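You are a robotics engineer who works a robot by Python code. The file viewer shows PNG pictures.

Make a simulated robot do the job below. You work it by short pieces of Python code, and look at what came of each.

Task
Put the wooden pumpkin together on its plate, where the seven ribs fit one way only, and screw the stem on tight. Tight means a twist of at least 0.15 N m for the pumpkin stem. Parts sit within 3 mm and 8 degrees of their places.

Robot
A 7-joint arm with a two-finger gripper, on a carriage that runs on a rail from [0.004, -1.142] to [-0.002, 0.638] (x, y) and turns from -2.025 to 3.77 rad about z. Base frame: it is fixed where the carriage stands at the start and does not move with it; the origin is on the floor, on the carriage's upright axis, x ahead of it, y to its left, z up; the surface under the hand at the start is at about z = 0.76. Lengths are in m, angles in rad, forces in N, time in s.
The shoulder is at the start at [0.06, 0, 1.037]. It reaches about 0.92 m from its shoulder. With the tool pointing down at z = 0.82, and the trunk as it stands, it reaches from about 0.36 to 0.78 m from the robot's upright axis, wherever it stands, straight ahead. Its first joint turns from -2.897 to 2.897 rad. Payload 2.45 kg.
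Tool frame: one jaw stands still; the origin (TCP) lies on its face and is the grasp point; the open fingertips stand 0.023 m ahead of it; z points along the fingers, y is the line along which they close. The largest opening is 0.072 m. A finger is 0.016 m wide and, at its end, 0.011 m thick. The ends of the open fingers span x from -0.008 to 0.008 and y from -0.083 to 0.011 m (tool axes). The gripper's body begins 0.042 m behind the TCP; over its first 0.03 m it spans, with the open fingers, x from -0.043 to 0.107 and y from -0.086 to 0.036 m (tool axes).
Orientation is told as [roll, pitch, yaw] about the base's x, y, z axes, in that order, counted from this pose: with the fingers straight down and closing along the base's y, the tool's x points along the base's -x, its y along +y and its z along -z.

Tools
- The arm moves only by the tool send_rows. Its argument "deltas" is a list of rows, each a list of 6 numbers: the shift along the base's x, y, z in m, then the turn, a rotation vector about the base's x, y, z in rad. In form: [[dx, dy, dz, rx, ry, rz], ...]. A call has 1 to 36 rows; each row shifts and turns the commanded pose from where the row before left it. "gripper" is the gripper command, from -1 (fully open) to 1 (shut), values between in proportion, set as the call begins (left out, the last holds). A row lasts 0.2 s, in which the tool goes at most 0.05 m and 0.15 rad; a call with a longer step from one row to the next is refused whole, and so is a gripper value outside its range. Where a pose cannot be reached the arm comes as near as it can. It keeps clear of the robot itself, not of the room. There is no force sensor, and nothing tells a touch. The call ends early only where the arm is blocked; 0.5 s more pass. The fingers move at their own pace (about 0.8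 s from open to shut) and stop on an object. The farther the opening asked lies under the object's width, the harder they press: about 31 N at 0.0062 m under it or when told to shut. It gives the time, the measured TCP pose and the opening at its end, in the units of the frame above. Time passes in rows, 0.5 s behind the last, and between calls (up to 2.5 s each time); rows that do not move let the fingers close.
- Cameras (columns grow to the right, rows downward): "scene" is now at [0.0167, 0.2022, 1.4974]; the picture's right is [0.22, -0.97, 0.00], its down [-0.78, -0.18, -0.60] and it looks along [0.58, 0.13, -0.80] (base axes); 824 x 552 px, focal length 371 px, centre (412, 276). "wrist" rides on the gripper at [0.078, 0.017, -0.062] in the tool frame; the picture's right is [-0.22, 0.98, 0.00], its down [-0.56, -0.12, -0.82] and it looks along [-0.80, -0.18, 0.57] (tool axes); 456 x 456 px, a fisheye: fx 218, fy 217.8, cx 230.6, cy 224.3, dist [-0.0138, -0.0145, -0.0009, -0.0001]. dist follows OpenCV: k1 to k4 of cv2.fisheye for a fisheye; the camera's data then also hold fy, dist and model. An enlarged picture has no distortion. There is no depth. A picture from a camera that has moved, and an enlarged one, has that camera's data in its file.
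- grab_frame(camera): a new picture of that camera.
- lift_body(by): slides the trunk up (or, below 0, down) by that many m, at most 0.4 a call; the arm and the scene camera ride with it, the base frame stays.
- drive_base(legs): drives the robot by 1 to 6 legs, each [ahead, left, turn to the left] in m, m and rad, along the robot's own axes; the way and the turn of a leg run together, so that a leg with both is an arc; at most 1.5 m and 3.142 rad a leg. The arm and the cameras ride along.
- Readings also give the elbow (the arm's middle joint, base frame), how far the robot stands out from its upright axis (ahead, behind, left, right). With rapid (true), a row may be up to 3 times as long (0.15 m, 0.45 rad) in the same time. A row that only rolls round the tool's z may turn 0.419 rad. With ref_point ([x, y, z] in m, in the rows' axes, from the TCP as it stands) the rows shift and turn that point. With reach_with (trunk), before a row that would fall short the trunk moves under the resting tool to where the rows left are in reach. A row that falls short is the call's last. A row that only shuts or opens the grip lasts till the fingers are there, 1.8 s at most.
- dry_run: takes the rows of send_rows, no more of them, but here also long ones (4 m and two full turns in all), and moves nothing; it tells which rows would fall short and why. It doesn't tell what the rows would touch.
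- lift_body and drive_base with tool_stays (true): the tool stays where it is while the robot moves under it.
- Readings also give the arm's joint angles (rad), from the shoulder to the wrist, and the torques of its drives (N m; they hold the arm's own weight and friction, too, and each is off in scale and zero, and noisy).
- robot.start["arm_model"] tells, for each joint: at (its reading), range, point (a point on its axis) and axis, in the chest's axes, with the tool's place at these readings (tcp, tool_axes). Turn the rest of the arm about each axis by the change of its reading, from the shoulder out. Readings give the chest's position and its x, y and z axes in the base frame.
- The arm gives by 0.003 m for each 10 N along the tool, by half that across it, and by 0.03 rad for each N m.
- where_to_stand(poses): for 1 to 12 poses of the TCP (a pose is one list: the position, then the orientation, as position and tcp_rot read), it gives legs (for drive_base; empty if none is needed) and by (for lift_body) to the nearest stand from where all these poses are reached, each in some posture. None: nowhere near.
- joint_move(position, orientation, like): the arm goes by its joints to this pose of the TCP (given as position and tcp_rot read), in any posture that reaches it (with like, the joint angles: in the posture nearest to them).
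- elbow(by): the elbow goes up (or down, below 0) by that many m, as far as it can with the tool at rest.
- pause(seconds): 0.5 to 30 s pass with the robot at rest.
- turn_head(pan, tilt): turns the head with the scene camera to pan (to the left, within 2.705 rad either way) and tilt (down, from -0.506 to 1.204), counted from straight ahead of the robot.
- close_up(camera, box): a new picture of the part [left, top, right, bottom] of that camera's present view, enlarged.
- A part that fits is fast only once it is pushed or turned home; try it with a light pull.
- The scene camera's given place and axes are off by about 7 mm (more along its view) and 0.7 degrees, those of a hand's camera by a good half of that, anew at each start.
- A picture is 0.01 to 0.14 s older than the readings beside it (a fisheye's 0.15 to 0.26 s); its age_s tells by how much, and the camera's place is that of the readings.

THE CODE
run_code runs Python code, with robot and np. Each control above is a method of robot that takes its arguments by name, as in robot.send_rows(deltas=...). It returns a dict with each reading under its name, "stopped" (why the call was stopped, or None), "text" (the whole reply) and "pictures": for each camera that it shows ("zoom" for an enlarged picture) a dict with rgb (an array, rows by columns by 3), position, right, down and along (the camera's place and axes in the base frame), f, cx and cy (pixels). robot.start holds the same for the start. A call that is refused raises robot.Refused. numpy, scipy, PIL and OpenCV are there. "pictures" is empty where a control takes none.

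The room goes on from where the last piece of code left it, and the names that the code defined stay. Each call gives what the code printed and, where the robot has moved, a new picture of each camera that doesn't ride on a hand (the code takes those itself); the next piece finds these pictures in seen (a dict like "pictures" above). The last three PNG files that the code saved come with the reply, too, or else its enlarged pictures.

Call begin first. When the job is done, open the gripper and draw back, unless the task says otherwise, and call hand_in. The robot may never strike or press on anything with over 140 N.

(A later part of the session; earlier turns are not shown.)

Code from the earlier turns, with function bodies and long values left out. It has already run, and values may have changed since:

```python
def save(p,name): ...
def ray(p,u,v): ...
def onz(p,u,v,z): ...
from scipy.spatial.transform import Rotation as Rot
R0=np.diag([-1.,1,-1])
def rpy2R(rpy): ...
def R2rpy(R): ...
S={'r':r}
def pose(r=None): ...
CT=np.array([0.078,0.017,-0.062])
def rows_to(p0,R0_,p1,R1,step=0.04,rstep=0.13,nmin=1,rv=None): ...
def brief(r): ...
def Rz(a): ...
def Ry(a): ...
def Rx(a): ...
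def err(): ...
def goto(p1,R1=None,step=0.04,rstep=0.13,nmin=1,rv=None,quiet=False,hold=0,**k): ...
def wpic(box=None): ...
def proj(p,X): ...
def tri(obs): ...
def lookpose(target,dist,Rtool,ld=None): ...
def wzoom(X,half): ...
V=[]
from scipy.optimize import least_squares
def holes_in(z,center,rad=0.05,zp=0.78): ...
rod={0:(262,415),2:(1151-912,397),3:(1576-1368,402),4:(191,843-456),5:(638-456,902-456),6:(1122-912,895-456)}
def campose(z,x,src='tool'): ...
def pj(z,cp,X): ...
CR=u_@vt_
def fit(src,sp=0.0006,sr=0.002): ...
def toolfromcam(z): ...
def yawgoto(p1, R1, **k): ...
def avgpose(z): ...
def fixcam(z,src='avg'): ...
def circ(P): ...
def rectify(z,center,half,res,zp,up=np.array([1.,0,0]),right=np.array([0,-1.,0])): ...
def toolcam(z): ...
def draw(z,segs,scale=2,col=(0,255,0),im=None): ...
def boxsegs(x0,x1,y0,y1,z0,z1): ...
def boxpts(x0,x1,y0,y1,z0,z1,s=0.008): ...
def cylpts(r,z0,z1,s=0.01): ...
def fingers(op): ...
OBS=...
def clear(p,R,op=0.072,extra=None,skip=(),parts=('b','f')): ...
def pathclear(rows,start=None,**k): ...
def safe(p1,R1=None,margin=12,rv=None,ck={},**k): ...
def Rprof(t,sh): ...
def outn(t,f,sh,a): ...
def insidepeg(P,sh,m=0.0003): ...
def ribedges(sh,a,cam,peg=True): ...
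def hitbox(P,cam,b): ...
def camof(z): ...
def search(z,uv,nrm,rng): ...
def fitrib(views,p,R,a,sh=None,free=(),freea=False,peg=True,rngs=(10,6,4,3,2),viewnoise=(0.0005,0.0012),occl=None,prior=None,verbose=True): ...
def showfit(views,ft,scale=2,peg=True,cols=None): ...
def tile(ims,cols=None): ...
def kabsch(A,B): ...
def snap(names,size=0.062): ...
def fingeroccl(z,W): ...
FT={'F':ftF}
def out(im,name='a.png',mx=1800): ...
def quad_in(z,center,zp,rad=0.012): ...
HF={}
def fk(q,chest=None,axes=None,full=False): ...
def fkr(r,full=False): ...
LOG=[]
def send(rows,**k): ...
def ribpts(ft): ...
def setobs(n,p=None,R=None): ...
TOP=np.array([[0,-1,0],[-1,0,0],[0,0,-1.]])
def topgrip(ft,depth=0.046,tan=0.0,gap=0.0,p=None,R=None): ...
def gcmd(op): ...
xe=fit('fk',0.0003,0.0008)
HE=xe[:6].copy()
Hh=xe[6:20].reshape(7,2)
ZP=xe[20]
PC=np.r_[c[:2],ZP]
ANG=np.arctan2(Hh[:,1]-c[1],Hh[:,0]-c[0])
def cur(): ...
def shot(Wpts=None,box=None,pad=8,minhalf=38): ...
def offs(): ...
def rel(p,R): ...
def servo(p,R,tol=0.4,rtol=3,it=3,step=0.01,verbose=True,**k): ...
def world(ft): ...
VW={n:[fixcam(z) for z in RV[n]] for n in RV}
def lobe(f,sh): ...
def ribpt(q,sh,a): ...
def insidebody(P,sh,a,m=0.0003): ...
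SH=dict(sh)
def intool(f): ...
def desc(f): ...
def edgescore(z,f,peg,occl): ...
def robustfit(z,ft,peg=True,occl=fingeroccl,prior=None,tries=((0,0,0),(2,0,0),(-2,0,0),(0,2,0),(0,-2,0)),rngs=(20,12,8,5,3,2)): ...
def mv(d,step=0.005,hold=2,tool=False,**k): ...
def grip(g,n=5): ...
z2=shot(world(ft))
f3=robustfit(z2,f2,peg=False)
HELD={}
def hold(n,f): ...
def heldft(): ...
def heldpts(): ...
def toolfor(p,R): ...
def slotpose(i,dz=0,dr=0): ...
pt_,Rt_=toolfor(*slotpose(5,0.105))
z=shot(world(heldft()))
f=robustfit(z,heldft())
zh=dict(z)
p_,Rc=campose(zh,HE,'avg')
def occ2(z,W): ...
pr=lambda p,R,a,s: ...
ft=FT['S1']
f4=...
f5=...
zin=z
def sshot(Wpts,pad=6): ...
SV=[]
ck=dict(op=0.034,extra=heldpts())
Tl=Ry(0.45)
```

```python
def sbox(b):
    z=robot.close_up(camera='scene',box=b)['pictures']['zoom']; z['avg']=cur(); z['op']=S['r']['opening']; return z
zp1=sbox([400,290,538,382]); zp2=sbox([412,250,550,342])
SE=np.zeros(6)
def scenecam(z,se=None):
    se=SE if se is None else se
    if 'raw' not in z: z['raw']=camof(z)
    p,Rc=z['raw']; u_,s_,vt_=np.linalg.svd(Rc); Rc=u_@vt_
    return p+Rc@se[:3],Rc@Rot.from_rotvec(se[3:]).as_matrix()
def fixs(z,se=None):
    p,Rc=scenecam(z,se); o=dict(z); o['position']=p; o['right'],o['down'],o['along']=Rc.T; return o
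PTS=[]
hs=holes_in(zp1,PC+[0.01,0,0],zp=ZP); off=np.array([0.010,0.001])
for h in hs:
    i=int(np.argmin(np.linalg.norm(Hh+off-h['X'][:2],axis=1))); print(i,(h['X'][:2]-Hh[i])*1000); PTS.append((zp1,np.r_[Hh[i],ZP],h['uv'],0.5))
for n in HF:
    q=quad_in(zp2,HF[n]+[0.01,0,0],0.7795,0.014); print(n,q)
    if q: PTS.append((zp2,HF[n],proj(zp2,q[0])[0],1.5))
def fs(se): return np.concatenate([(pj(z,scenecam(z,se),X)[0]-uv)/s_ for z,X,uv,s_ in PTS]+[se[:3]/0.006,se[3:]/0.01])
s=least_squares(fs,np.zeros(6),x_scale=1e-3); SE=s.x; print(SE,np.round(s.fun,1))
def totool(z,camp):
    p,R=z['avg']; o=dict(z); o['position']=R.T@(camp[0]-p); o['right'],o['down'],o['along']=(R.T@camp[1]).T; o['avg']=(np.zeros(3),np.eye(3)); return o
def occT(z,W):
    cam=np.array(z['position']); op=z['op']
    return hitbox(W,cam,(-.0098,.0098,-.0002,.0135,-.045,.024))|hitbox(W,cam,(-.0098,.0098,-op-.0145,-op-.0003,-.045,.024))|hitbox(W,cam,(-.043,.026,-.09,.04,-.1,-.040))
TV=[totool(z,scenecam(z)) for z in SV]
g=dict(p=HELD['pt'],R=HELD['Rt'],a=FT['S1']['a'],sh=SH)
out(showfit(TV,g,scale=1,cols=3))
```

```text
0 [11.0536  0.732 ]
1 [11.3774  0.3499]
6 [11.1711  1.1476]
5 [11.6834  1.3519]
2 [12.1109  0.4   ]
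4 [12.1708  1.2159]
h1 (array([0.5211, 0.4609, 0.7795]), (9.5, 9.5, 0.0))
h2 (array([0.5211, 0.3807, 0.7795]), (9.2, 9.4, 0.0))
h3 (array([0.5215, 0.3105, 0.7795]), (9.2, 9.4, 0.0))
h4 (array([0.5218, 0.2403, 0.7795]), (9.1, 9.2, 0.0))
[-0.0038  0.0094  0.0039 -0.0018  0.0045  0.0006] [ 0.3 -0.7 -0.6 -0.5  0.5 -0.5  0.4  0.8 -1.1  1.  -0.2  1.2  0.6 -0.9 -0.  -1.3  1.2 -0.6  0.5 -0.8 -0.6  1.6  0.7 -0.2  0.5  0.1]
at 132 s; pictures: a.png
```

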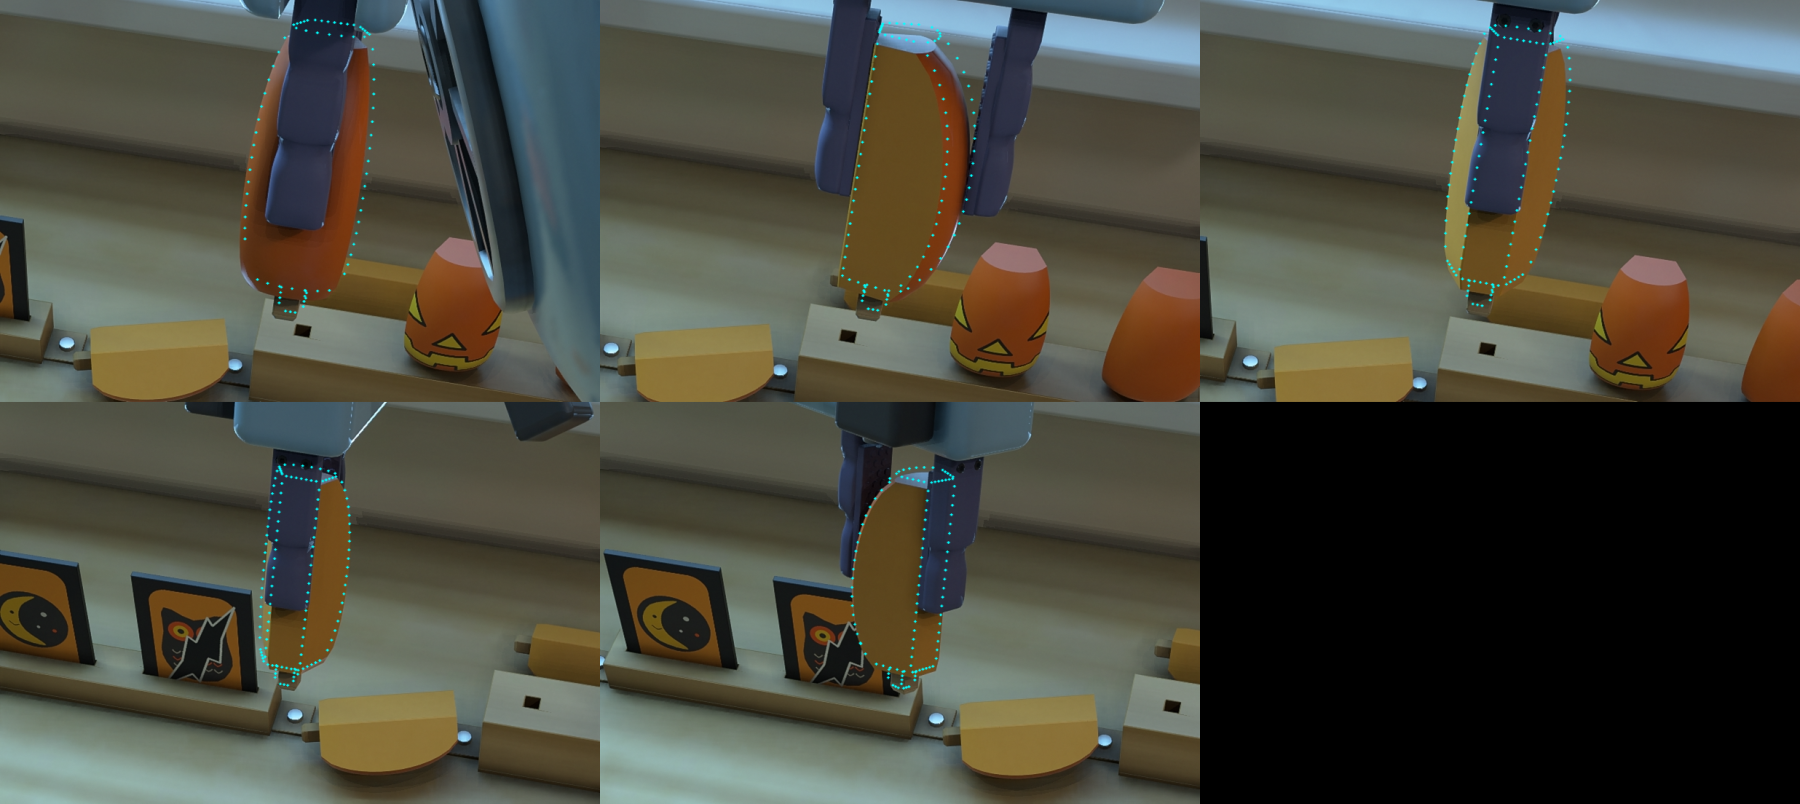

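```python
def wristT(z,he=None):
    he=HE if he is None else he
    return CT+he[:3],CR@Rot.from_rotvec(he[3:6]).as_matrix()
def jointhand(sv,wv,g,free=(),se0=None,sesd=None,rngs=(16,10,6,4,3,2,2),usepts=True,prior=None,hesd=(0.0008,0.0015),vn=(0.0003,0.0008)):
    p,R,sh,a=g['p'].copy(),g['R'].copy(),dict(g['sh']),g['a']; se=(SE if se0 is None else se0).copy(); seref=se.copy(); dh=np.zeros(6); E=np.zeros((len(sv),6)); views=sv+wv
    def cams(se,dh,E):
        o=[]
        for i,z in enumerate(sv):
            cp,cR=scenecam(z,se); tp,tR=z['avg']; tp=tp+E[i,:3]; tR=Rot.from_rotvec(E[i,3:]).as_matrix()@tR
            o.append((tR.T@(cp-tp),tR.T@cR))
        return o+[wristT(z,HE+dh) for z in wv]
    for rng in rngs:
        obs=[]
        for z,cm in zip(views,cams(se,dh,E)):
            Q,D=ribedges(sh,a,R.T@(cm[0]-p),True); W=ribpt(Q,sh,a)@R.T+p; keep=~occT(dict(position=cm[0],op=z['op']),W)
            uv=pj(z,cm,W); t=pj(z,cm,ribpt(Q+1e-3*D,sh,a)@R.T+p)-uv; t/=np.linalg.norm(t,axis=1)[:,None]+1e-12
            nr=np.c_[-t[:,1],t[:,0]]; off,ok=search(z,uv,nr,rng); ok&=keep
            obs.append((Q[ok],(uv+off[:,None]*nr)[ok],nr[ok]))
        nf=len(free)
        def un(x):
            s2=dict(sh)
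            for j,k_ in enumerate(free): s2[k_]=sh[k_]+x[18+j]*(10 if k_[0]=='k' else 1)
            return p+x[:3],Rot.from_rotvec(x[3:6]*20).as_matrix()@R,x[6:12],x[12:18],s2,x[18+nf:].reshape(-1,6)
        def f(x):
            p2,R2,se2,dh2,s2,E2=un(x); res=[]
            for z,cm,(Q,uv,nr) in zip(views,cams(se2,dh2,E2),obs):
                r_=((pj(z,cm,ribpt(Q,s2,a)@R2.T+p2)-uv)*nr).sum(1); c_=max(0.7,rng/5); res.append(np.sign(r_)*c_*np.sqrt(np.log1p((r_/c_)**2))/0.8)
            res+=[(E2[:,:3]/vn[0]).ravel(),(E2[:,3:]/vn[1]).ravel(),dh2[:3]/hesd[0],dh2[3:]/hesd[1],x[:6]/0.005,x[18:18+nf]/0.003]
            res.append(fs(se2) if usepts else (se2-seref)/sesd)
            if prior: res.append(prior(p2,R2,a,s2))
            return np.concatenate(res)
        s=least_squares(f,np.r_[np.zeros(6),se,dh,np.zeros(nf),E.ravel()],x_scale=1e-3,max_nfev=12)
        p,R,se,dh,sh,E=un(s.x)
    m=sum(len(o[0]) for o in obs); sd=np.sqrt(np.diag(np.linalg.inv(s.jac.T@s.jac)))
    print('n',[len(o[0]) for o in obs],'rms',round(np.sqrt(np.mean(s.fun[:m]**2))*0.8,2),{k_:round(float(sh[k_]),5) for k_ in free},'sd',np.round(sd[:3]*1000,2),np.round(sd[3:6]*20000,1),'\n se',se*1000,'dh',dh*1000)
    tv=[]
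    for z,cm in zip(views,cams(se,dh,E)):
        o=dict(z);o['position']=cm[0];o['right'],o['down'],o['along']=cm[1].T; tv.append(o)
    return dict(p=p,R=R,a=a,sh=sh,se=se,dh=dh,EE=E,tv=tv)
def desct(f):
    pt,Rt_=f['p'],f['R']; xi=f['sh']['ri']*np.cos(f['a'])
    print('inner top',(pt+Rt_@[xi,0,f['sh']['H']])*1000,'inner bottom',(pt+Rt_@[xi,0,0])*1000,'peg tip',(pt+Rt_@[f['sh']['px'],0,-f['sh']['pl']])*1000,'rot mrad',Rot.from_matrix(Rt_@TOP).as_rotvec()*1000)
J=jointhand(SV,[zin],g); desct(J)
J2=jointhand(SV,[zin],J,se0=J['se'],free=('H','g','c0','c1','c2','c3','c4','k','k2','ri','ps','pl'),rngs=(6,4,3,2,2)); desct(J2); print(J2['EE']*1000)
out(showfit(J2['tv'],J2,scale=1,cols=3))
```

```text
n [57, 85, 76, 68, 70, 63] rms 0.53 {} sd [0.18 0.21 0.49] [1.2 0.9 2.2] 
 se [-1.564   4.3027  2.6021 -7.604   1.6605  2.0836] dh [ 1.1537  0.4892 -0.3439  0.6412  0.9674  1.0096]
inner top [  0.6269   0.3719 -22.373 ] inner bottom [ 0.734   0.8352 54.5213] peg tip [  0.7637 -10.236   65.4228] rot mrad [-6.0252  1.3972  1.3113]
n [35, 85, 81, 67, 68, 61] rms 0.46 {'H': 0.07703, 'g': 0.00092, 'c0': 0.04074, 'c1': 0.03624, 'c2': 0.05118, 'c3': 0.00053, 'c4': 0.00619, 'k': 0.08939, 'k2': 0.05949, 'ri': 0.02299, 'ps': 0.00393, 'pl': 0.01104} sd [0.18 0.23 0.51] [2.2 0.9 2.5] 
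 se [-1.3602  4.018   1.5516 -7.7734  1.1953  1.9709] dh [ 1.2901  0.5594 -0.9369  1.0365  0.5398  0.3438]
inner top [  0.5438   0.8117 -22.7983] inner bottom [ 0.5631  0.7565 54.2294] peg tip [  0.5949 -10.2845  65.2646] rot mrad [0.7163 0.25   2.6356]
[[-0.0045  0.0164 -0.0536 -0.1564 -0.064   0.0448]
 [-0.035   0.117  -0.1967  0.0694 -0.1562  0.0101]
 [-0.1498  0.0929 -0.2813 -0.2879 -0.064   0.1684]
 [ 0.4556 -0.3597  0.4658 -0.2528 -0.0688  0.1961]
 [-0.0686 -0.0946  0.1152 -0.1561  0.1882  0.0161]]
at 132 s; pictures: a.png
```

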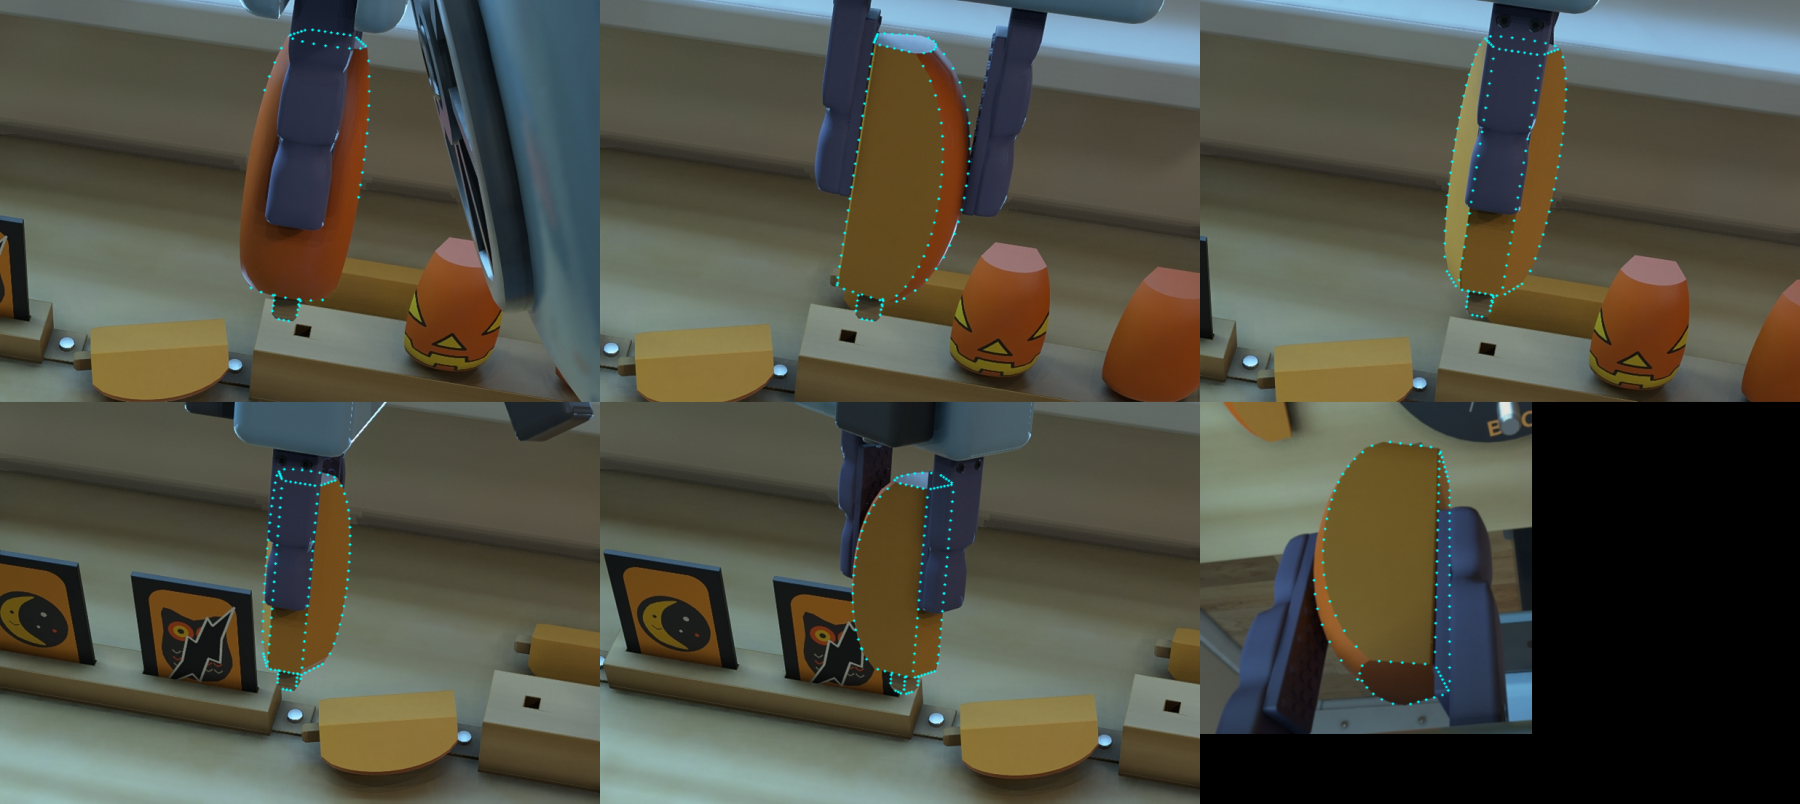

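```python
HEold=HE.copy(); HE=HE+J2['dh']; SE=J2['se'].copy(); SH=dict(J2['sh'])
def fitplate(src='fk',sp=0.0003,sr=0.0008,hesd=(0.0002,0.0005)):
    n=len(V)
    def f(x):
        Hs=np.c_[x[6:20].reshape(7,2),np.full(7,x[20])]; res=[]
        for i,z in enumerate(V):
            e=x[24+6*i:30+6*i]; p,R=z[src]; zz=dict(t=(p+e[:3],Rot.from_rotvec(e[3:]).as_matrix()@R)); cp=campose(zz,x,'t')
            for h in z['h']: res+=list((pj(z,cp,Hs[h['id']])[0]-h['uv'])/0.2)
            if i in rod: res+=list((pj(z,cp,x[21:24])[0]-rod[i])/1.0)
            res+=list(e[:3]/sp)+list(e[3:]/sr)
        res+=list((x[:3]-HE[:3])/hesd[0])+list((x[3:6]-HE[3:])/hesd[1]); return np.array(res)
    s=least_squares(f,np.r_[HE,xe[6:]],x_scale=0.001); print(2*s.cost,(s.x[:6]-HE)*1000,s.x[20:24]); return s.x
xf=fitplate(); Hh=xf[6:20].reshape(7,2); ZP=xf[20]; c,_=circ(Hh); PC=np.r_[c[:2],ZP]; ANG=np.arctan2(Hh[:,1]-c[1],Hh[:,0]-c[0]); print(PC,c[2],np.degrees(ANG))
for n in FT: FT[n]['sh']=SH
HELD['pt']=J2['p'];HELD['Rt']=J2['R']
ck=dict(op=0.034,extra=heldpts())
pt_,Rt_=toolfor(*slotpose(5,0.105))
safe(pt_+[0,0.0,0.03],Rt_,ck=ck,hold=2)
pt_,Rt_=toolfor(*slotpose(5,0.0108+0.006))
servo(pt_+[0,0,0.09],Rt_,tol=1)
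print(pathclear(rows_to(*cur(),pt_,Rt_),start=cur(),**ck))
```

```text
137.93783100715862 [-0.327  -0.311  -0.191  -0.7893 -0.3454 -0.2231] [0.7766 0.3976 0.3642 0.8656]
[0.3975 0.3643 0.7766] 0.032828727189058604 [-172.6331 -119.6116  -59.6521   -6.6418   42.336    94.5411  136.3856]
  clear {'rod': 41.7, 'plate': 122.6, 'F': 131.5, 'table': 140.6}
t 133.4 p [0.3932, 0.3876, 0.9659] rpy [-0.002, -0.001, -3.061] op 0.0333 q [-0.319, 0.379, 0.251, 2.217, -0.339, 0.653, -2.693] stop None
  err mm,rad [-1.9996  1.0583  0.0299] [ 0.0026  0.001  -0.0013]
   servo [0.8956 0.5953 2.688 ] [ 1.617   1.0786 -1.4826]
   servo [0.1547 0.2664 0.3289] [ 1.4324  1.3961 -1.5709]
{'plate': 4.4, 'rod': 6.4, 'table': 22.4, 'F': 51.0}
at 135 s; pictures: scene
```

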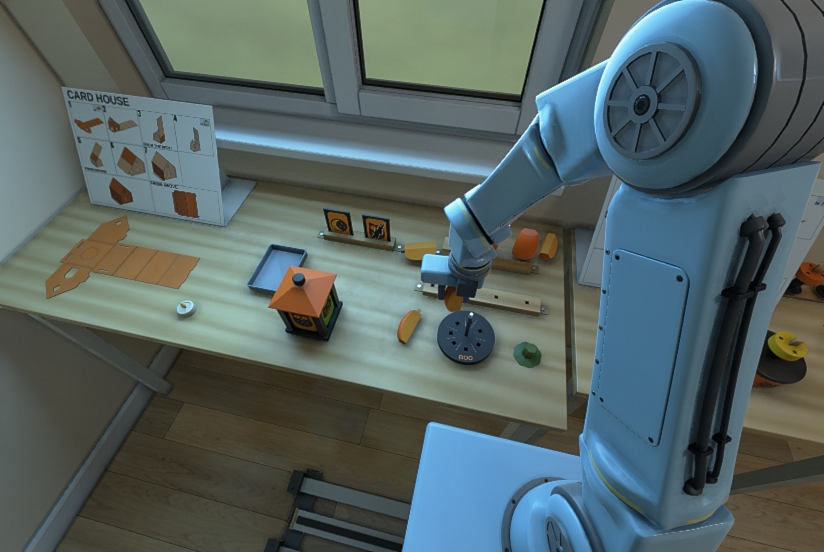

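```python
DPL=np.zeros(3)
def slotpose(i,dz=0,dr=0,dt=0):
    R=Rz(ANG[i]); return np.r_[Hh[i],ZP]+DPL+[0,0,dz]+R@[dr-SH['px'],dt,0],R
pt_,Rt_=toolfor(*slotpose(5,0.011+0.006))
q,Q=cur(); mv(pt_-q,step=0.015); print(rel(pt_,Rt_))
servo(pt_,Rt_,tol=0.3)
th=np.linspace(0,2*np.pi,20); ring=PC+np.c_[0.042*np.cos(th),0.042*np.sin(th),0*th]
def platefit(z,verbose=True):
    hs=holes_in(z,PC,zp=ZP); ob=[]
    for h in hs:
        i=int(np.argmin(np.linalg.norm(Hh-h['X'][:2],axis=1)))
        if np.linalg.norm(Hh[i]-h['X'][:2])<0.004: ob.append((i,h)); 
        if verbose: print('  hole',i,np.round((h['X'][:2]-Hh[i])*1000,2),np.round(h['size'],2))
    if not ob: return None
    return np.r_[np.mean([h['X'][:2]-Hh[i] for i,h in ob],0),0]
z=shot(ring,pad=2); d1=platefit(z); print('wrist',d1)
zs=fixs(sshot(ring)); d2=platefit(zs); print('scene',d2)
def sq(i,z0=None,s=0.004):
    R=Rz(ANG[i]); return [np.r_[Hh[i],ZP]+R@[a,b,0] for a,b in((s,s),(s,-s),(-s,-s),(-s,s),(s,s))]
def over(z,scale=2):
    im=showfit([z],heldft(),scale=scale); return draw(z,[sq(i) for i in range(7)],scale=scale,im=im)
out(over(z),'a.png'); out(over(zs),'b.png')
```

```text
(array([-0.6798, -0.3615, -0.0553]), array([ 1.6828,  0.3433, -1.8574]))
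   servo [ 0.3235  0.2103 -0.5252] [-3.1421 -1.7505  5.6112]
   servo [ 0.5643 -0.237   0.2499] [-3.3858 -2.0426 -4.2047]
   servo [ 0.0681 -0.6143  0.0294] [ 5.0192 -0.1724  3.1146]
  hole 1 [ 0.4  -0.28] [8.31 8.38]
  hole 2 [ 0.42 -0.28] [8.36 8.45]
  hole 4 [ 0.4  -0.25] [8.36 8.42]
  hole 3 [ 0.41 -0.25] [8.39 8.44]
wrist [ 0.0004 -0.0003  0.    ]
  hole 0 [ 0.59 -0.05] [8.52 8.41]
  hole 1 [ 0.6  -0.11] [8.43 8.45]
  hole 6 [ 0.64 -0.09] [8.59 8.67]
  hole 2 [ 0.65 -0.11] [8.44 8.44]
scene [ 0.0006 -0.0001  0.    ]
at 139 s; pictures: scene, a.png, b.png
```

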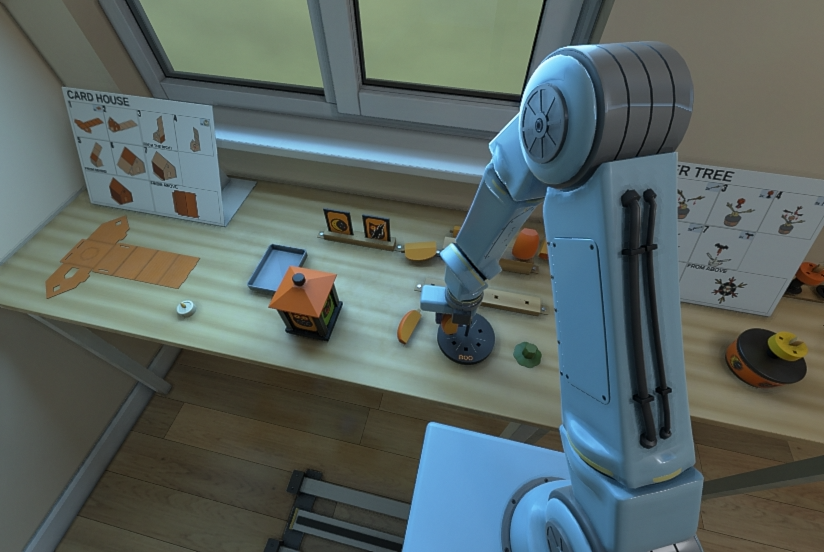

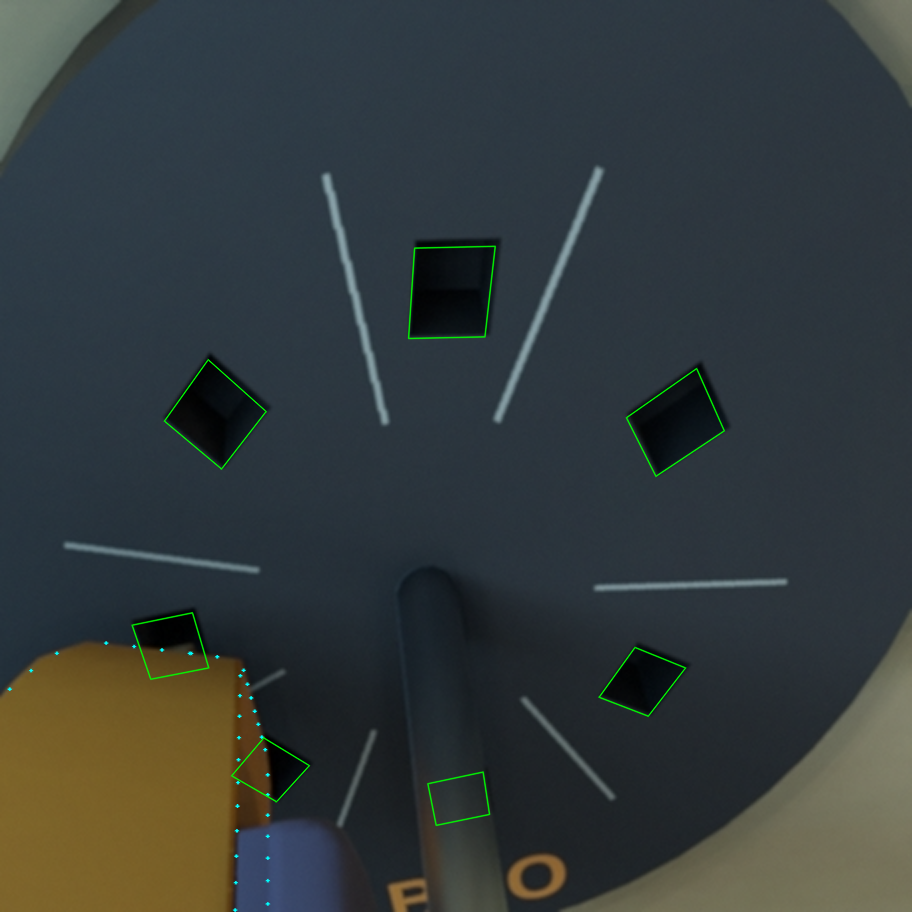

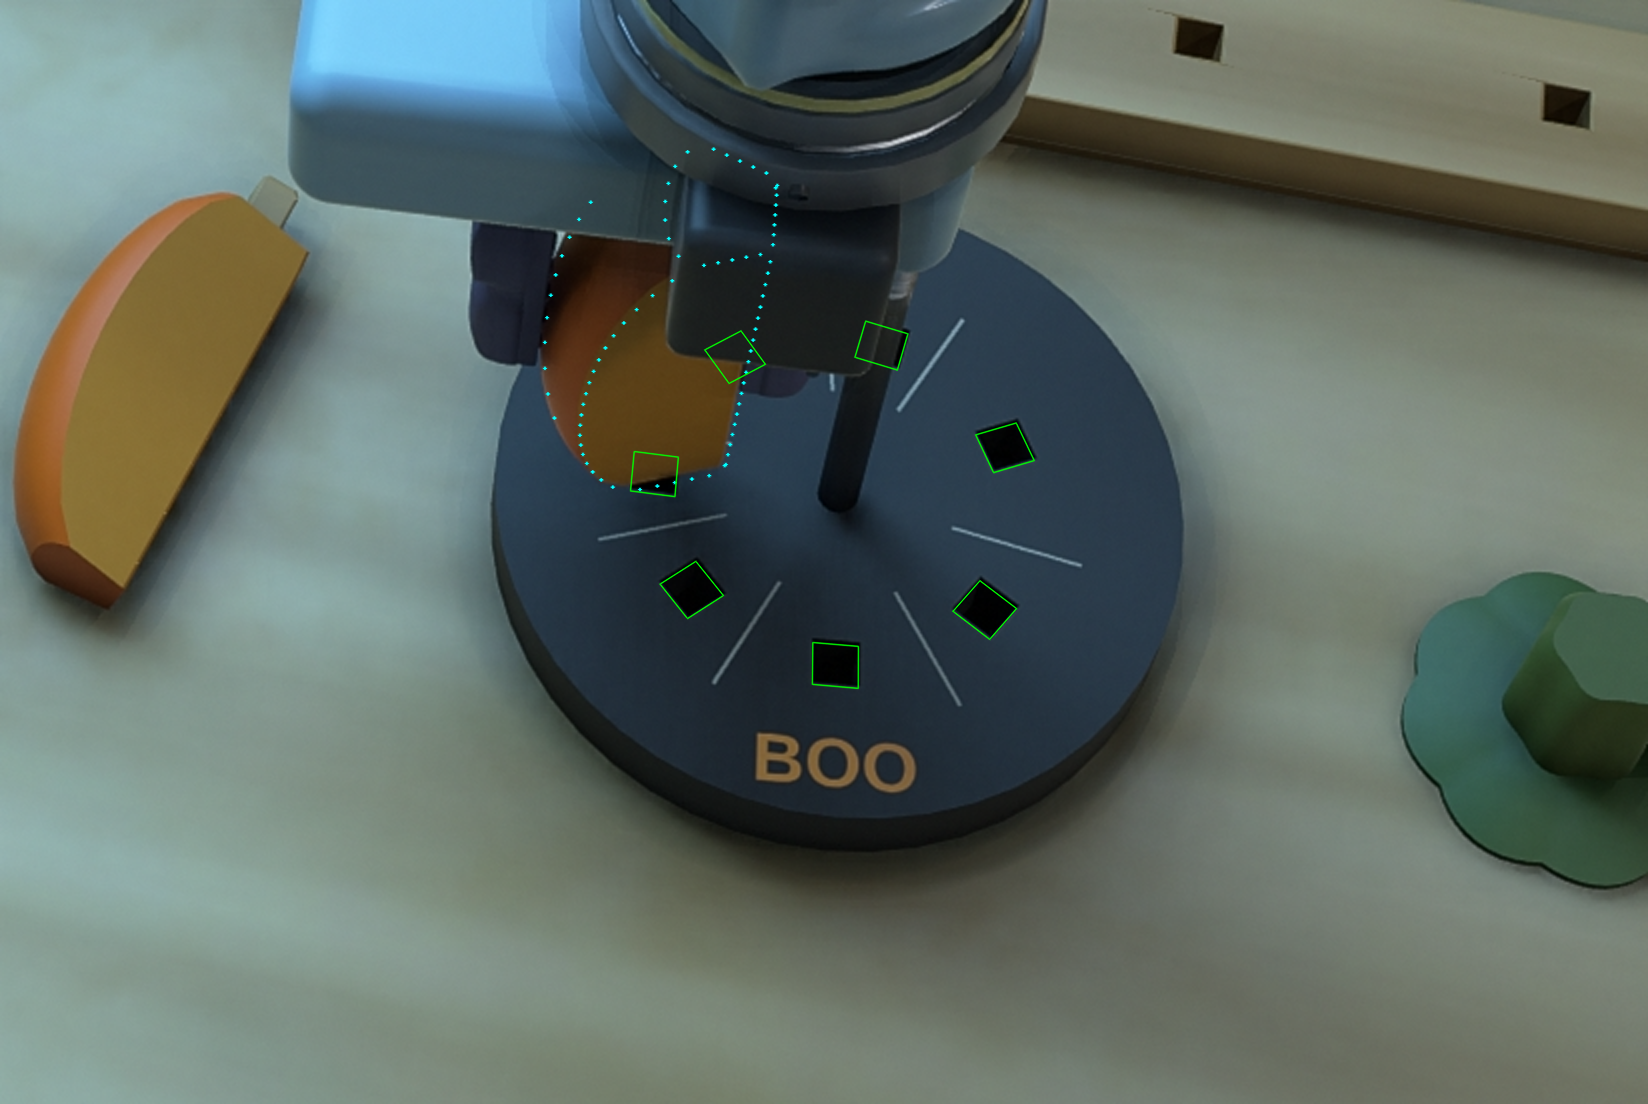

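```python
def pegtip():
    f=heldft(); return f['p']+f['R']@[f['sh']['px'],0,-f['sh']['pl']],f['R']
def pegerr(hole,R):
    p,Q=pegtip(); return (p-hole)*1000,Rot.from_matrix(Q@R.T).as_rotvec()*1000
def force(r0=None):
    r=S['r']; p,R,Jt=fkr(r,True); A=np.array([np.r_[np.cross(a,p-o),a] for o,a in Jt])
    if r0 is None: return None
    dt=np.array(r['joint torques'])-np.array(r0['joint torques'])
    return np.round(np.linalg.lstsq(A[:,:3],dt,rcond=None)[0],1)
def pegservo(hole,R,dz,tol=0.25,it=4,rtol=8,step=0.005,verbose=True):
    for i in range(it):
        e,er=pegerr(hole,R); e[2]-=dz*1000
        if np.abs(e[:2]).max()<tol and abs(e[2])<0.8 and np.abs(er).max()<rtol: break
        dr=-er/1000*0.7*(np.abs(er)>rtol*0.7) if np.abs(er).max()>=rtol else np.zeros(3)
        dp=-e/1000-np.cross(dr,pegtip()[0]-cur()[0])
        n=int(max(1,np.ceil(np.linalg.norm(dp)/step),np.ceil(np.linalg.norm(dr)/0.05)))
        r=send([list(map(float,np.r_[dp,dr]/n))]*n+[[0.]*6])
        if verbose: print('   peg',*pegerr(hole,R))
        if r['stopped']: break
def down(hole,R,d,r0,step=0.001):
    z0=pegtip()[0][2]; mv([0,0,-d],step=step,hold=1); e,er=pegerr(hole,R)
    print('down',d*1000,'moved',round((z0-pegtip()[0][2])*1000,2),'peg',e,er,'F',force(r0),'op',S['r']['opening']); return e
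hole=np.r_[Hh[5],ZP]+d1; Rs=Rz(ANG[5])
pegservo(hole,Rs,0.003)
r0=S['r']
e=down(hole,Rs,0.002,r0)
e=down(hole,Rs,0.003,r0)
e=down(hole,Rs,0.002,r0)
```

```text
peg [-0.6553 -0.5232  3.2645] [3.977  0.6194 2.3384]
   peg [0.1348 0.9811 2.9548] [4.9821 0.7833 2.753 ]
   peg [-0.5757 -0.83    2.4934] [3.9798 0.8193 4.3823]
   peg [0.0029 1.3178 3.7759] [5.4743 0.457  4.2804]
down 2.0 moved 2.0 peg [ 1.3131 -0.7347  1.7716] [ 4.9538 -0.9001  3.4711] F [-0.8 -0.4  2.7] op 0.0333
down 3.0 moved 1.34 peg [0.4687 0.0008 0.4319] [ 5.694  -0.0385  3.458 ] F [-0.1  0.2 -3.4] op 0.0333
down 2.0 moved -0.09 peg [0.72   0.2723 0.5199] [6.9125 1.5757 4.3927] F [ 0.9  0.9 -8.8] op 0.0333
at 145 s; pictures: scene
```

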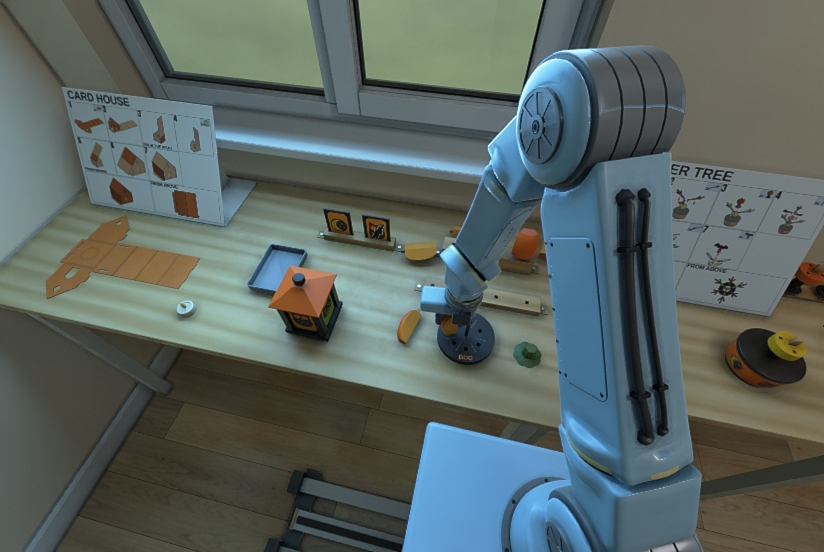

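```python
for r,c in LOG[-11:]:
    print(r['chest position'],r['robot x, y, heading'],r['joint angles'],np.round((np.array(r['position'])-fkr(r)[0])*1000,1),np.round((fkr(r)[0]-c[0])*1000,1))
z=shot(ring,pad=2); d=platefit(z); print('wrist',d); print('peg-hole',pegerr(np.r_[Hh[5],ZP]+d,Rs))
zz=shot(np.array([hole]),minhalf=30); out(over(zz),'a.png')
zi=shot(world(heldft())); f=robustfit(zi,heldft()); desc(f)
```

```text
[-0.0009, 0.1933, 1.0384] [-0.0008, 0.1932, -0.003] [-0.44, 0.658, 0.105, 2.262, -0.344, 0.269, -2.499] [ 2.5  0.2 -1.3] [-1.1  1.1  0.8]
[-0.0009, 0.1934, 1.0384] [-0.0008, 0.1932, -0.003] [-0.447, 0.66, 0.099, 2.258, -0.349, 0.272, -2.501] [ 0.3  0.4 -0.4] [-0.8  1.4  0.3]
[-0.0009, 0.1933, 1.0384] [-0.0008, 0.1932, -0.003] [-0.447, 0.658, 0.098, 2.258, -0.346, 0.274, -2.496] [ 0.1  0.8 -0.7] [-0.2  1.1  0.5]
[-0.0008, 0.1934, 1.0384] [-0.0008, 0.1932, -0.003] [-0.433, 0.658, 0.11, 2.262, -0.347, 0.267, -2.503] [ 0.1  1.  -0.7] [-0.1  0.5  0.6]
[-0.0009, 0.1933, 1.0384] [-0.0008, 0.1932, -0.003] [-0.436, 0.665, 0.106, 2.262, -0.347, 0.26, -2.499] [ 0.2  0.2 -0.7] [-0.8  0.   0.8]
[-0.0008, 0.1934, 1.0384] [-0.0008, 0.1932, -0.003] [-0.436, 0.667, 0.108, 2.258, -0.347, 0.262, -2.499] [-0.3  1.1 -0.4] [-0.6  1.   0.8]
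[-0.0009, 0.1933, 1.0384] [-0.0008, 0.1932, -0.003] [-0.435, 0.667, 0.106, 2.262, -0.349, 0.258, -2.499] [0.3 0.7 0.3] [-1.2  0.2  0.3]
[-0.0009, 0.1934, 1.0384] [-0.0008, 0.1932, -0.003] [-0.435, 0.665, 0.11, 2.258, -0.349, 0.264, -2.499] [ 1.2 -0.3 -0.4] [-1.2  1.4  1.1]
[-0.0009, 0.1933, 1.0384] [-0.0008, 0.1932, -0.003] [-0.433, 0.67, 0.106, 2.258, -0.351, 0.257, -2.498] [ 0.  -0.3 -0.2] [ 0.  -0.6  1.1]
[-0.0011, 0.1932, 1.0385] [-0.0008, 0.1932, -0.003] [-0.435, 0.674, 0.106, 2.258, -0.351, 0.253, -2.494] [ 1.   0.5 -0.9] [-0.8  0.1  2.7]
[-0.0014, 0.193, 1.0384] [-0.0008, 0.1932, -0.003] [-0.431, 0.675, 0.11, 2.255, -0.351, 0.257, -2.498] [ 0.9  0.4 -1. ] [-0.4  0.3  4.8]
  hole 1 [-0.12 -0.68] [8.35 8.42]
  hole 2 [-0.09 -0.69] [8.37 8.44]
  hole 4 [-0.09 -0.6 ] [8.38 8.43]
  hole 3 [-0.06 -0.63] [8.42 8.41]
wrist [-0.0001 -0.0007  0.    ]
peg-hole (array([1.2183, 0.6599, 0.5199]), array([6.9125, 1.5757, 4.3927]))
score (48, 60) rms 0.41
inner top [  1.4888   1.3187 -23.2931] inner bottom [ 0.9066  0.9663 53.7316] peg tip [  0.7823 -10.1171  64.7235] rot mrad [ 4.5886 -7.5504 -3.7155]
at 145 s; pictures: a.png
```

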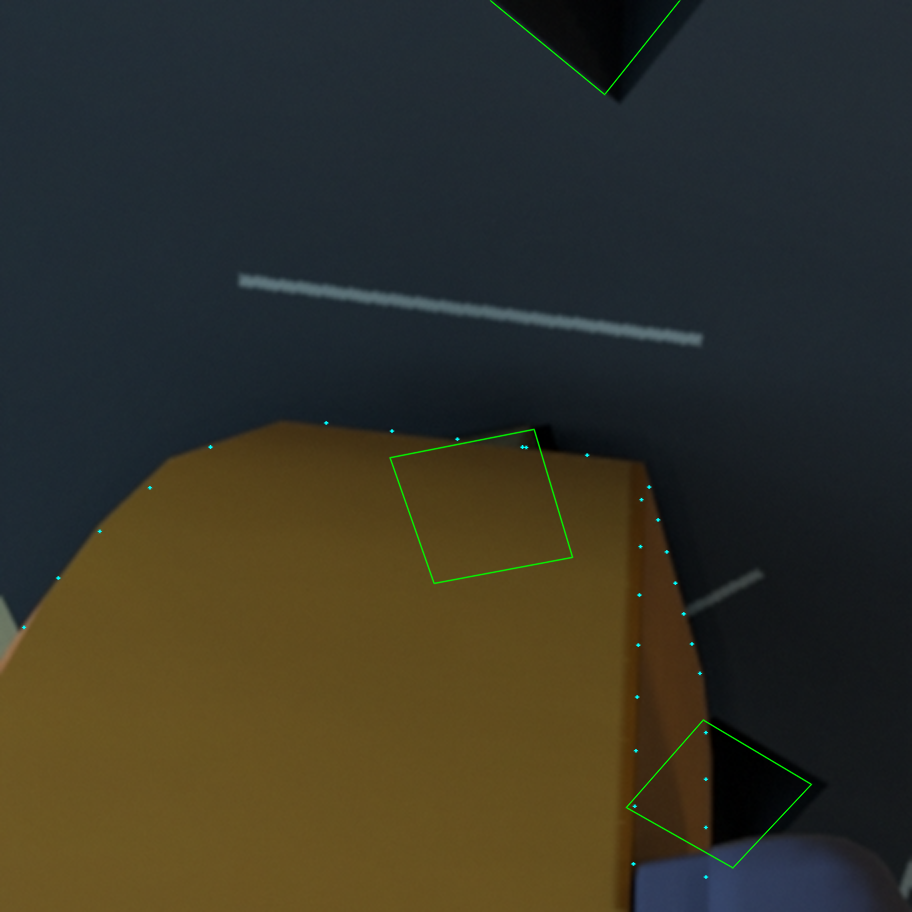

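```python
def pegvis(i):
    z=shot(ring,pad=2); d=platefit(z,False); e,er=pegerr(np.r_[Hh[i],ZP]+d,Rz(ANG[i])); return e,er,d
mv([0,0,0.0045],step=0.003,hold=1); e,er,d=pegvis(5); print(e,er,d*1000,force(r0))
mv([-(e[0]-0.2)/1000*0.8,-e[1]/1000*0.8,0],hold=1); e,er,d=pegvis(5); print(e,er,d*1000,force(r0))
for k in range(2):
    mv([0,0,-0.002],step=0.001,hold=1); e,er,d=pegvis(5); print(e,er,d*1000,force(r0))
```

```text
[0.9908 0.6358 0.0161] [4.133  1.138  4.5114] [-0.2353 -1.149   0.    ] [-0.6 -0.6  0.3]
[1.2468 0.6426 0.5008] [5.4241 0.217  2.6658] [-0.9053 -2.2198  0.    ] [-0.8 -1.   2.5]
[ 0.5779 -0.4689 -0.4114] [4.9636 0.3115 2.2497] [-0.1714 -0.0129  0.    ] [ 0.1 -0.4 -0.2]
[ 0.0272 -0.0846 -3.7087] [3.8782 5.4641 3.9506] [-0.1992 -1.2375  0.    ] [ 2.2 -0.1  2.1]
at 148 s; pictures: scene, 270_zoom.png, 272_zoom.png, 274_zoom.png
```

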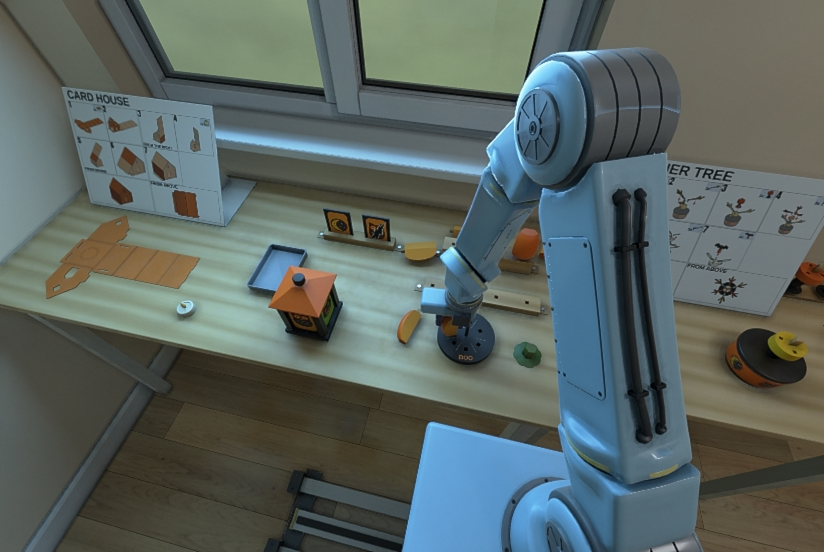

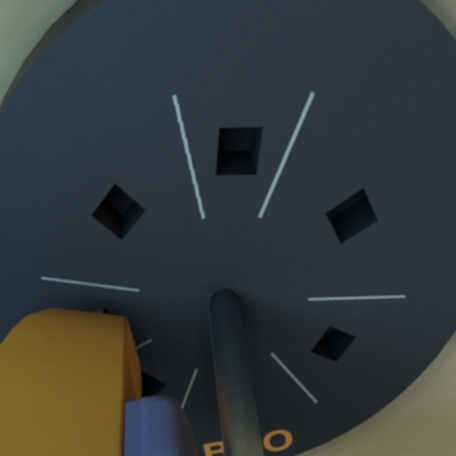

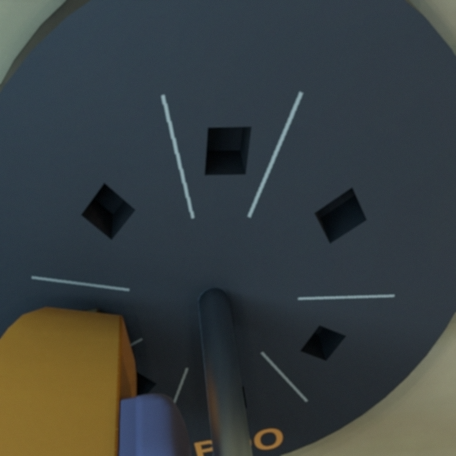

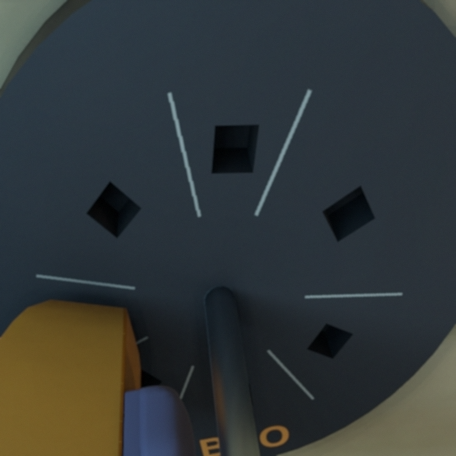

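```python
for dd in (0.004,0.003,0.002,0.002):
    mv([0,0,-dd],step=0.001,hold=1); e,er,d=pegvis(5); print(e,er,d*1000,force(r0),S['r']['position'])
    if force(r0)[2]<-12: break
zs=fixs(sshot(ring)); save(zs,'a.png')
```

```text
[-0.3199 -0.0898 -7.5653] [4.442  0.7625 2.692 ] [ 0.441  -0.8527  0.    ] [-0.6 -0.4  0.7] [0.3954, 0.3855, 0.8336]
[-0.2495 -0.0907 -9.8583] [4.1123 2.9167 3.4961] [ 0.3096 -0.5615  0.    ] [ 1.6 -0.6  1.4] [0.3951, 0.3863, 0.8304]
[ -0.1515   0.0958 -10.8046] [5.2868 4.81   5.0122] [-0.6543 -0.3828  0.    ] [ 1.3 -0.1 -1.5] [0.3965, 0.3864, 0.8312]
[ -0.0483   0.1726 -10.6332] [6.6684 3.2344 3.1084] [-0.1762 -0.9453  0.    ] [ 2.   0.7 -7. ] [0.3965, 0.3864, 0.8312]
at 152 s; pictures: scene, a.png
```

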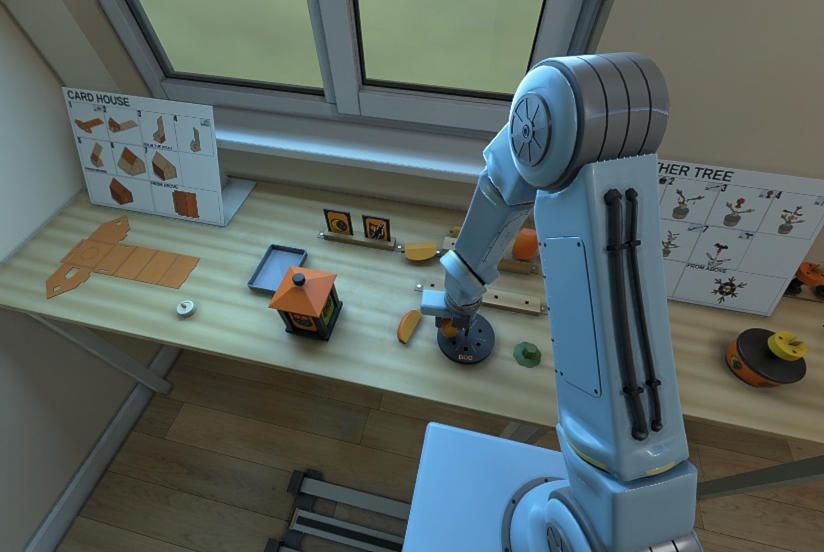

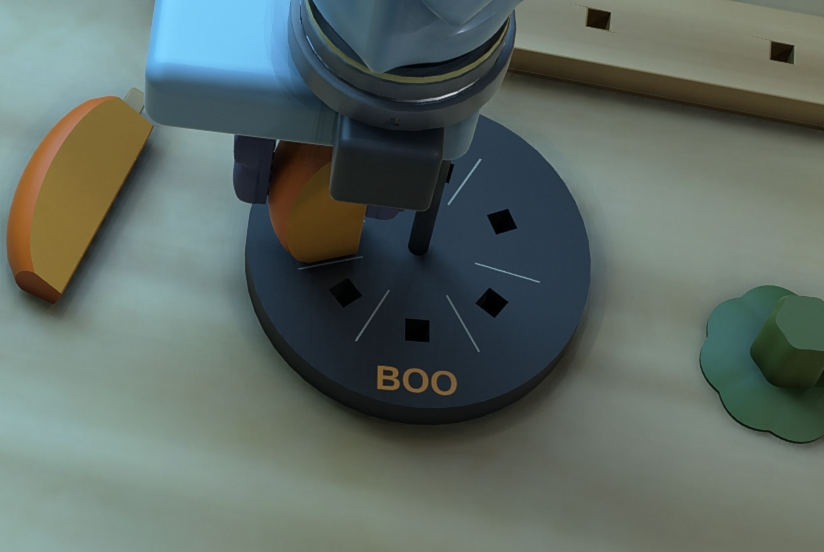

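```python
for dd in (0.002,-0.004,-0.002,-0.0015):
    mv([0,0,-dd],step=0.001,hold=1); e,er,d=pegvis(5); print(dd,e,force(r0),S['r']['position'])
```

```text
0.002 [ -0.417    0.1205 -11.5035] [  2.4  -0.2 -11.9] [0.3965, 0.3863, 0.8311]
-0.004 [ -0.5583   0.1404 -11.9406] [-0.5 -0.3 -0.7] [0.3965, 0.3864, 0.8312]
-0.002 [ -0.7046   0.0869 -11.8897] [-0.2 -0.4  1.5] [0.3965, 0.3865, 0.8312]
-0.0015 [  0.0057   0.34   -10.6197] [-0.6 -2.2  2.8] [0.3967, 0.3868, 0.831]
at 156 s; pictures: scene, 290_zoom.png, 292_zoom.png, 294_zoom.png
```

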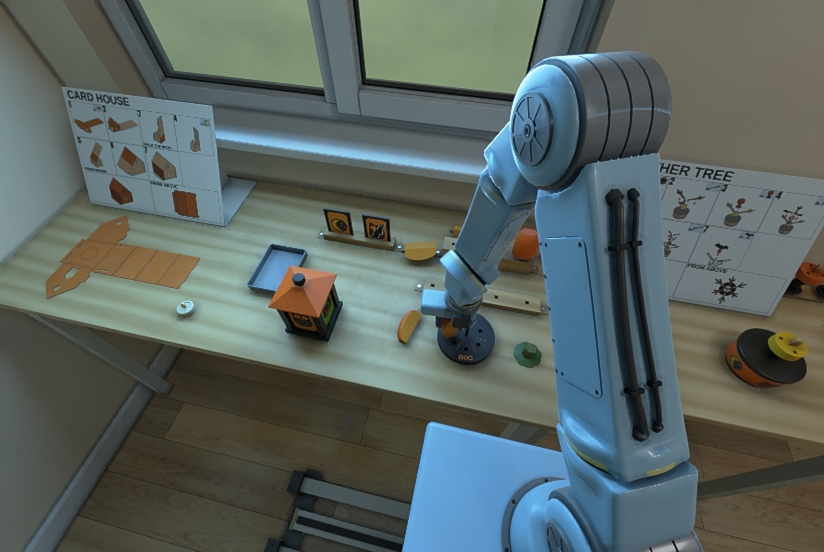

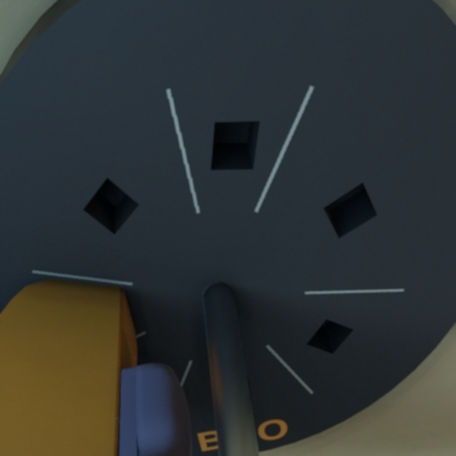

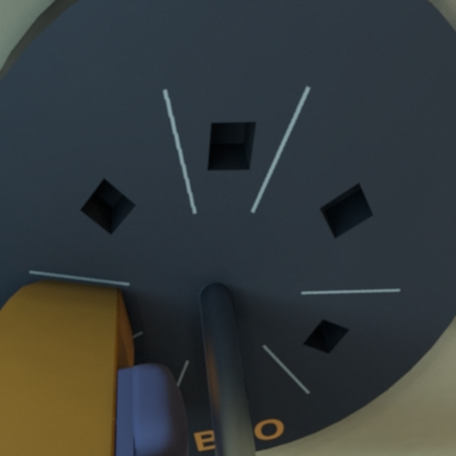

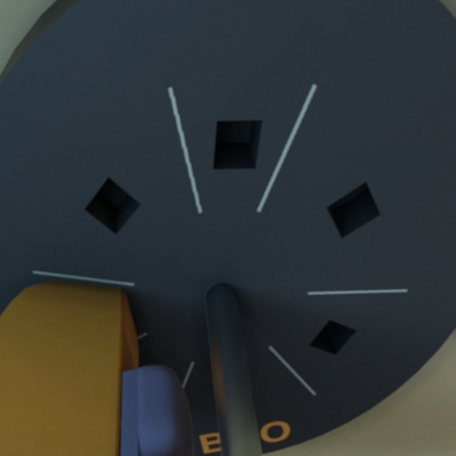

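```python
for dd in (-0.002,-0.002):
    mv([0,0,-dd],step=0.001,hold=1); e,er,d=pegvis(5); print(dd,e,force(r0),S['r']['position'],(cur()[0]-S['cmd'][0])*1000)
zz=shot(np.array([hole]),minhalf=30); save(zz,'a.png')
```

```text
-0.002 [ 0.1608 -0.0155 -8.6174] [-1.8 -1.7  4.8] [0.3963, 0.3859, 0.8335] [ 0.0201 -0.4242 -1.3417]
-0.002 [-0.0858 -0.0549 -6.7598] [2.2 0.3 0.6] [0.3954, 0.3852, 0.8352] [-0.1082 -0.3046 -1.4741]
at 158 s; pictures: scene, a.png
```

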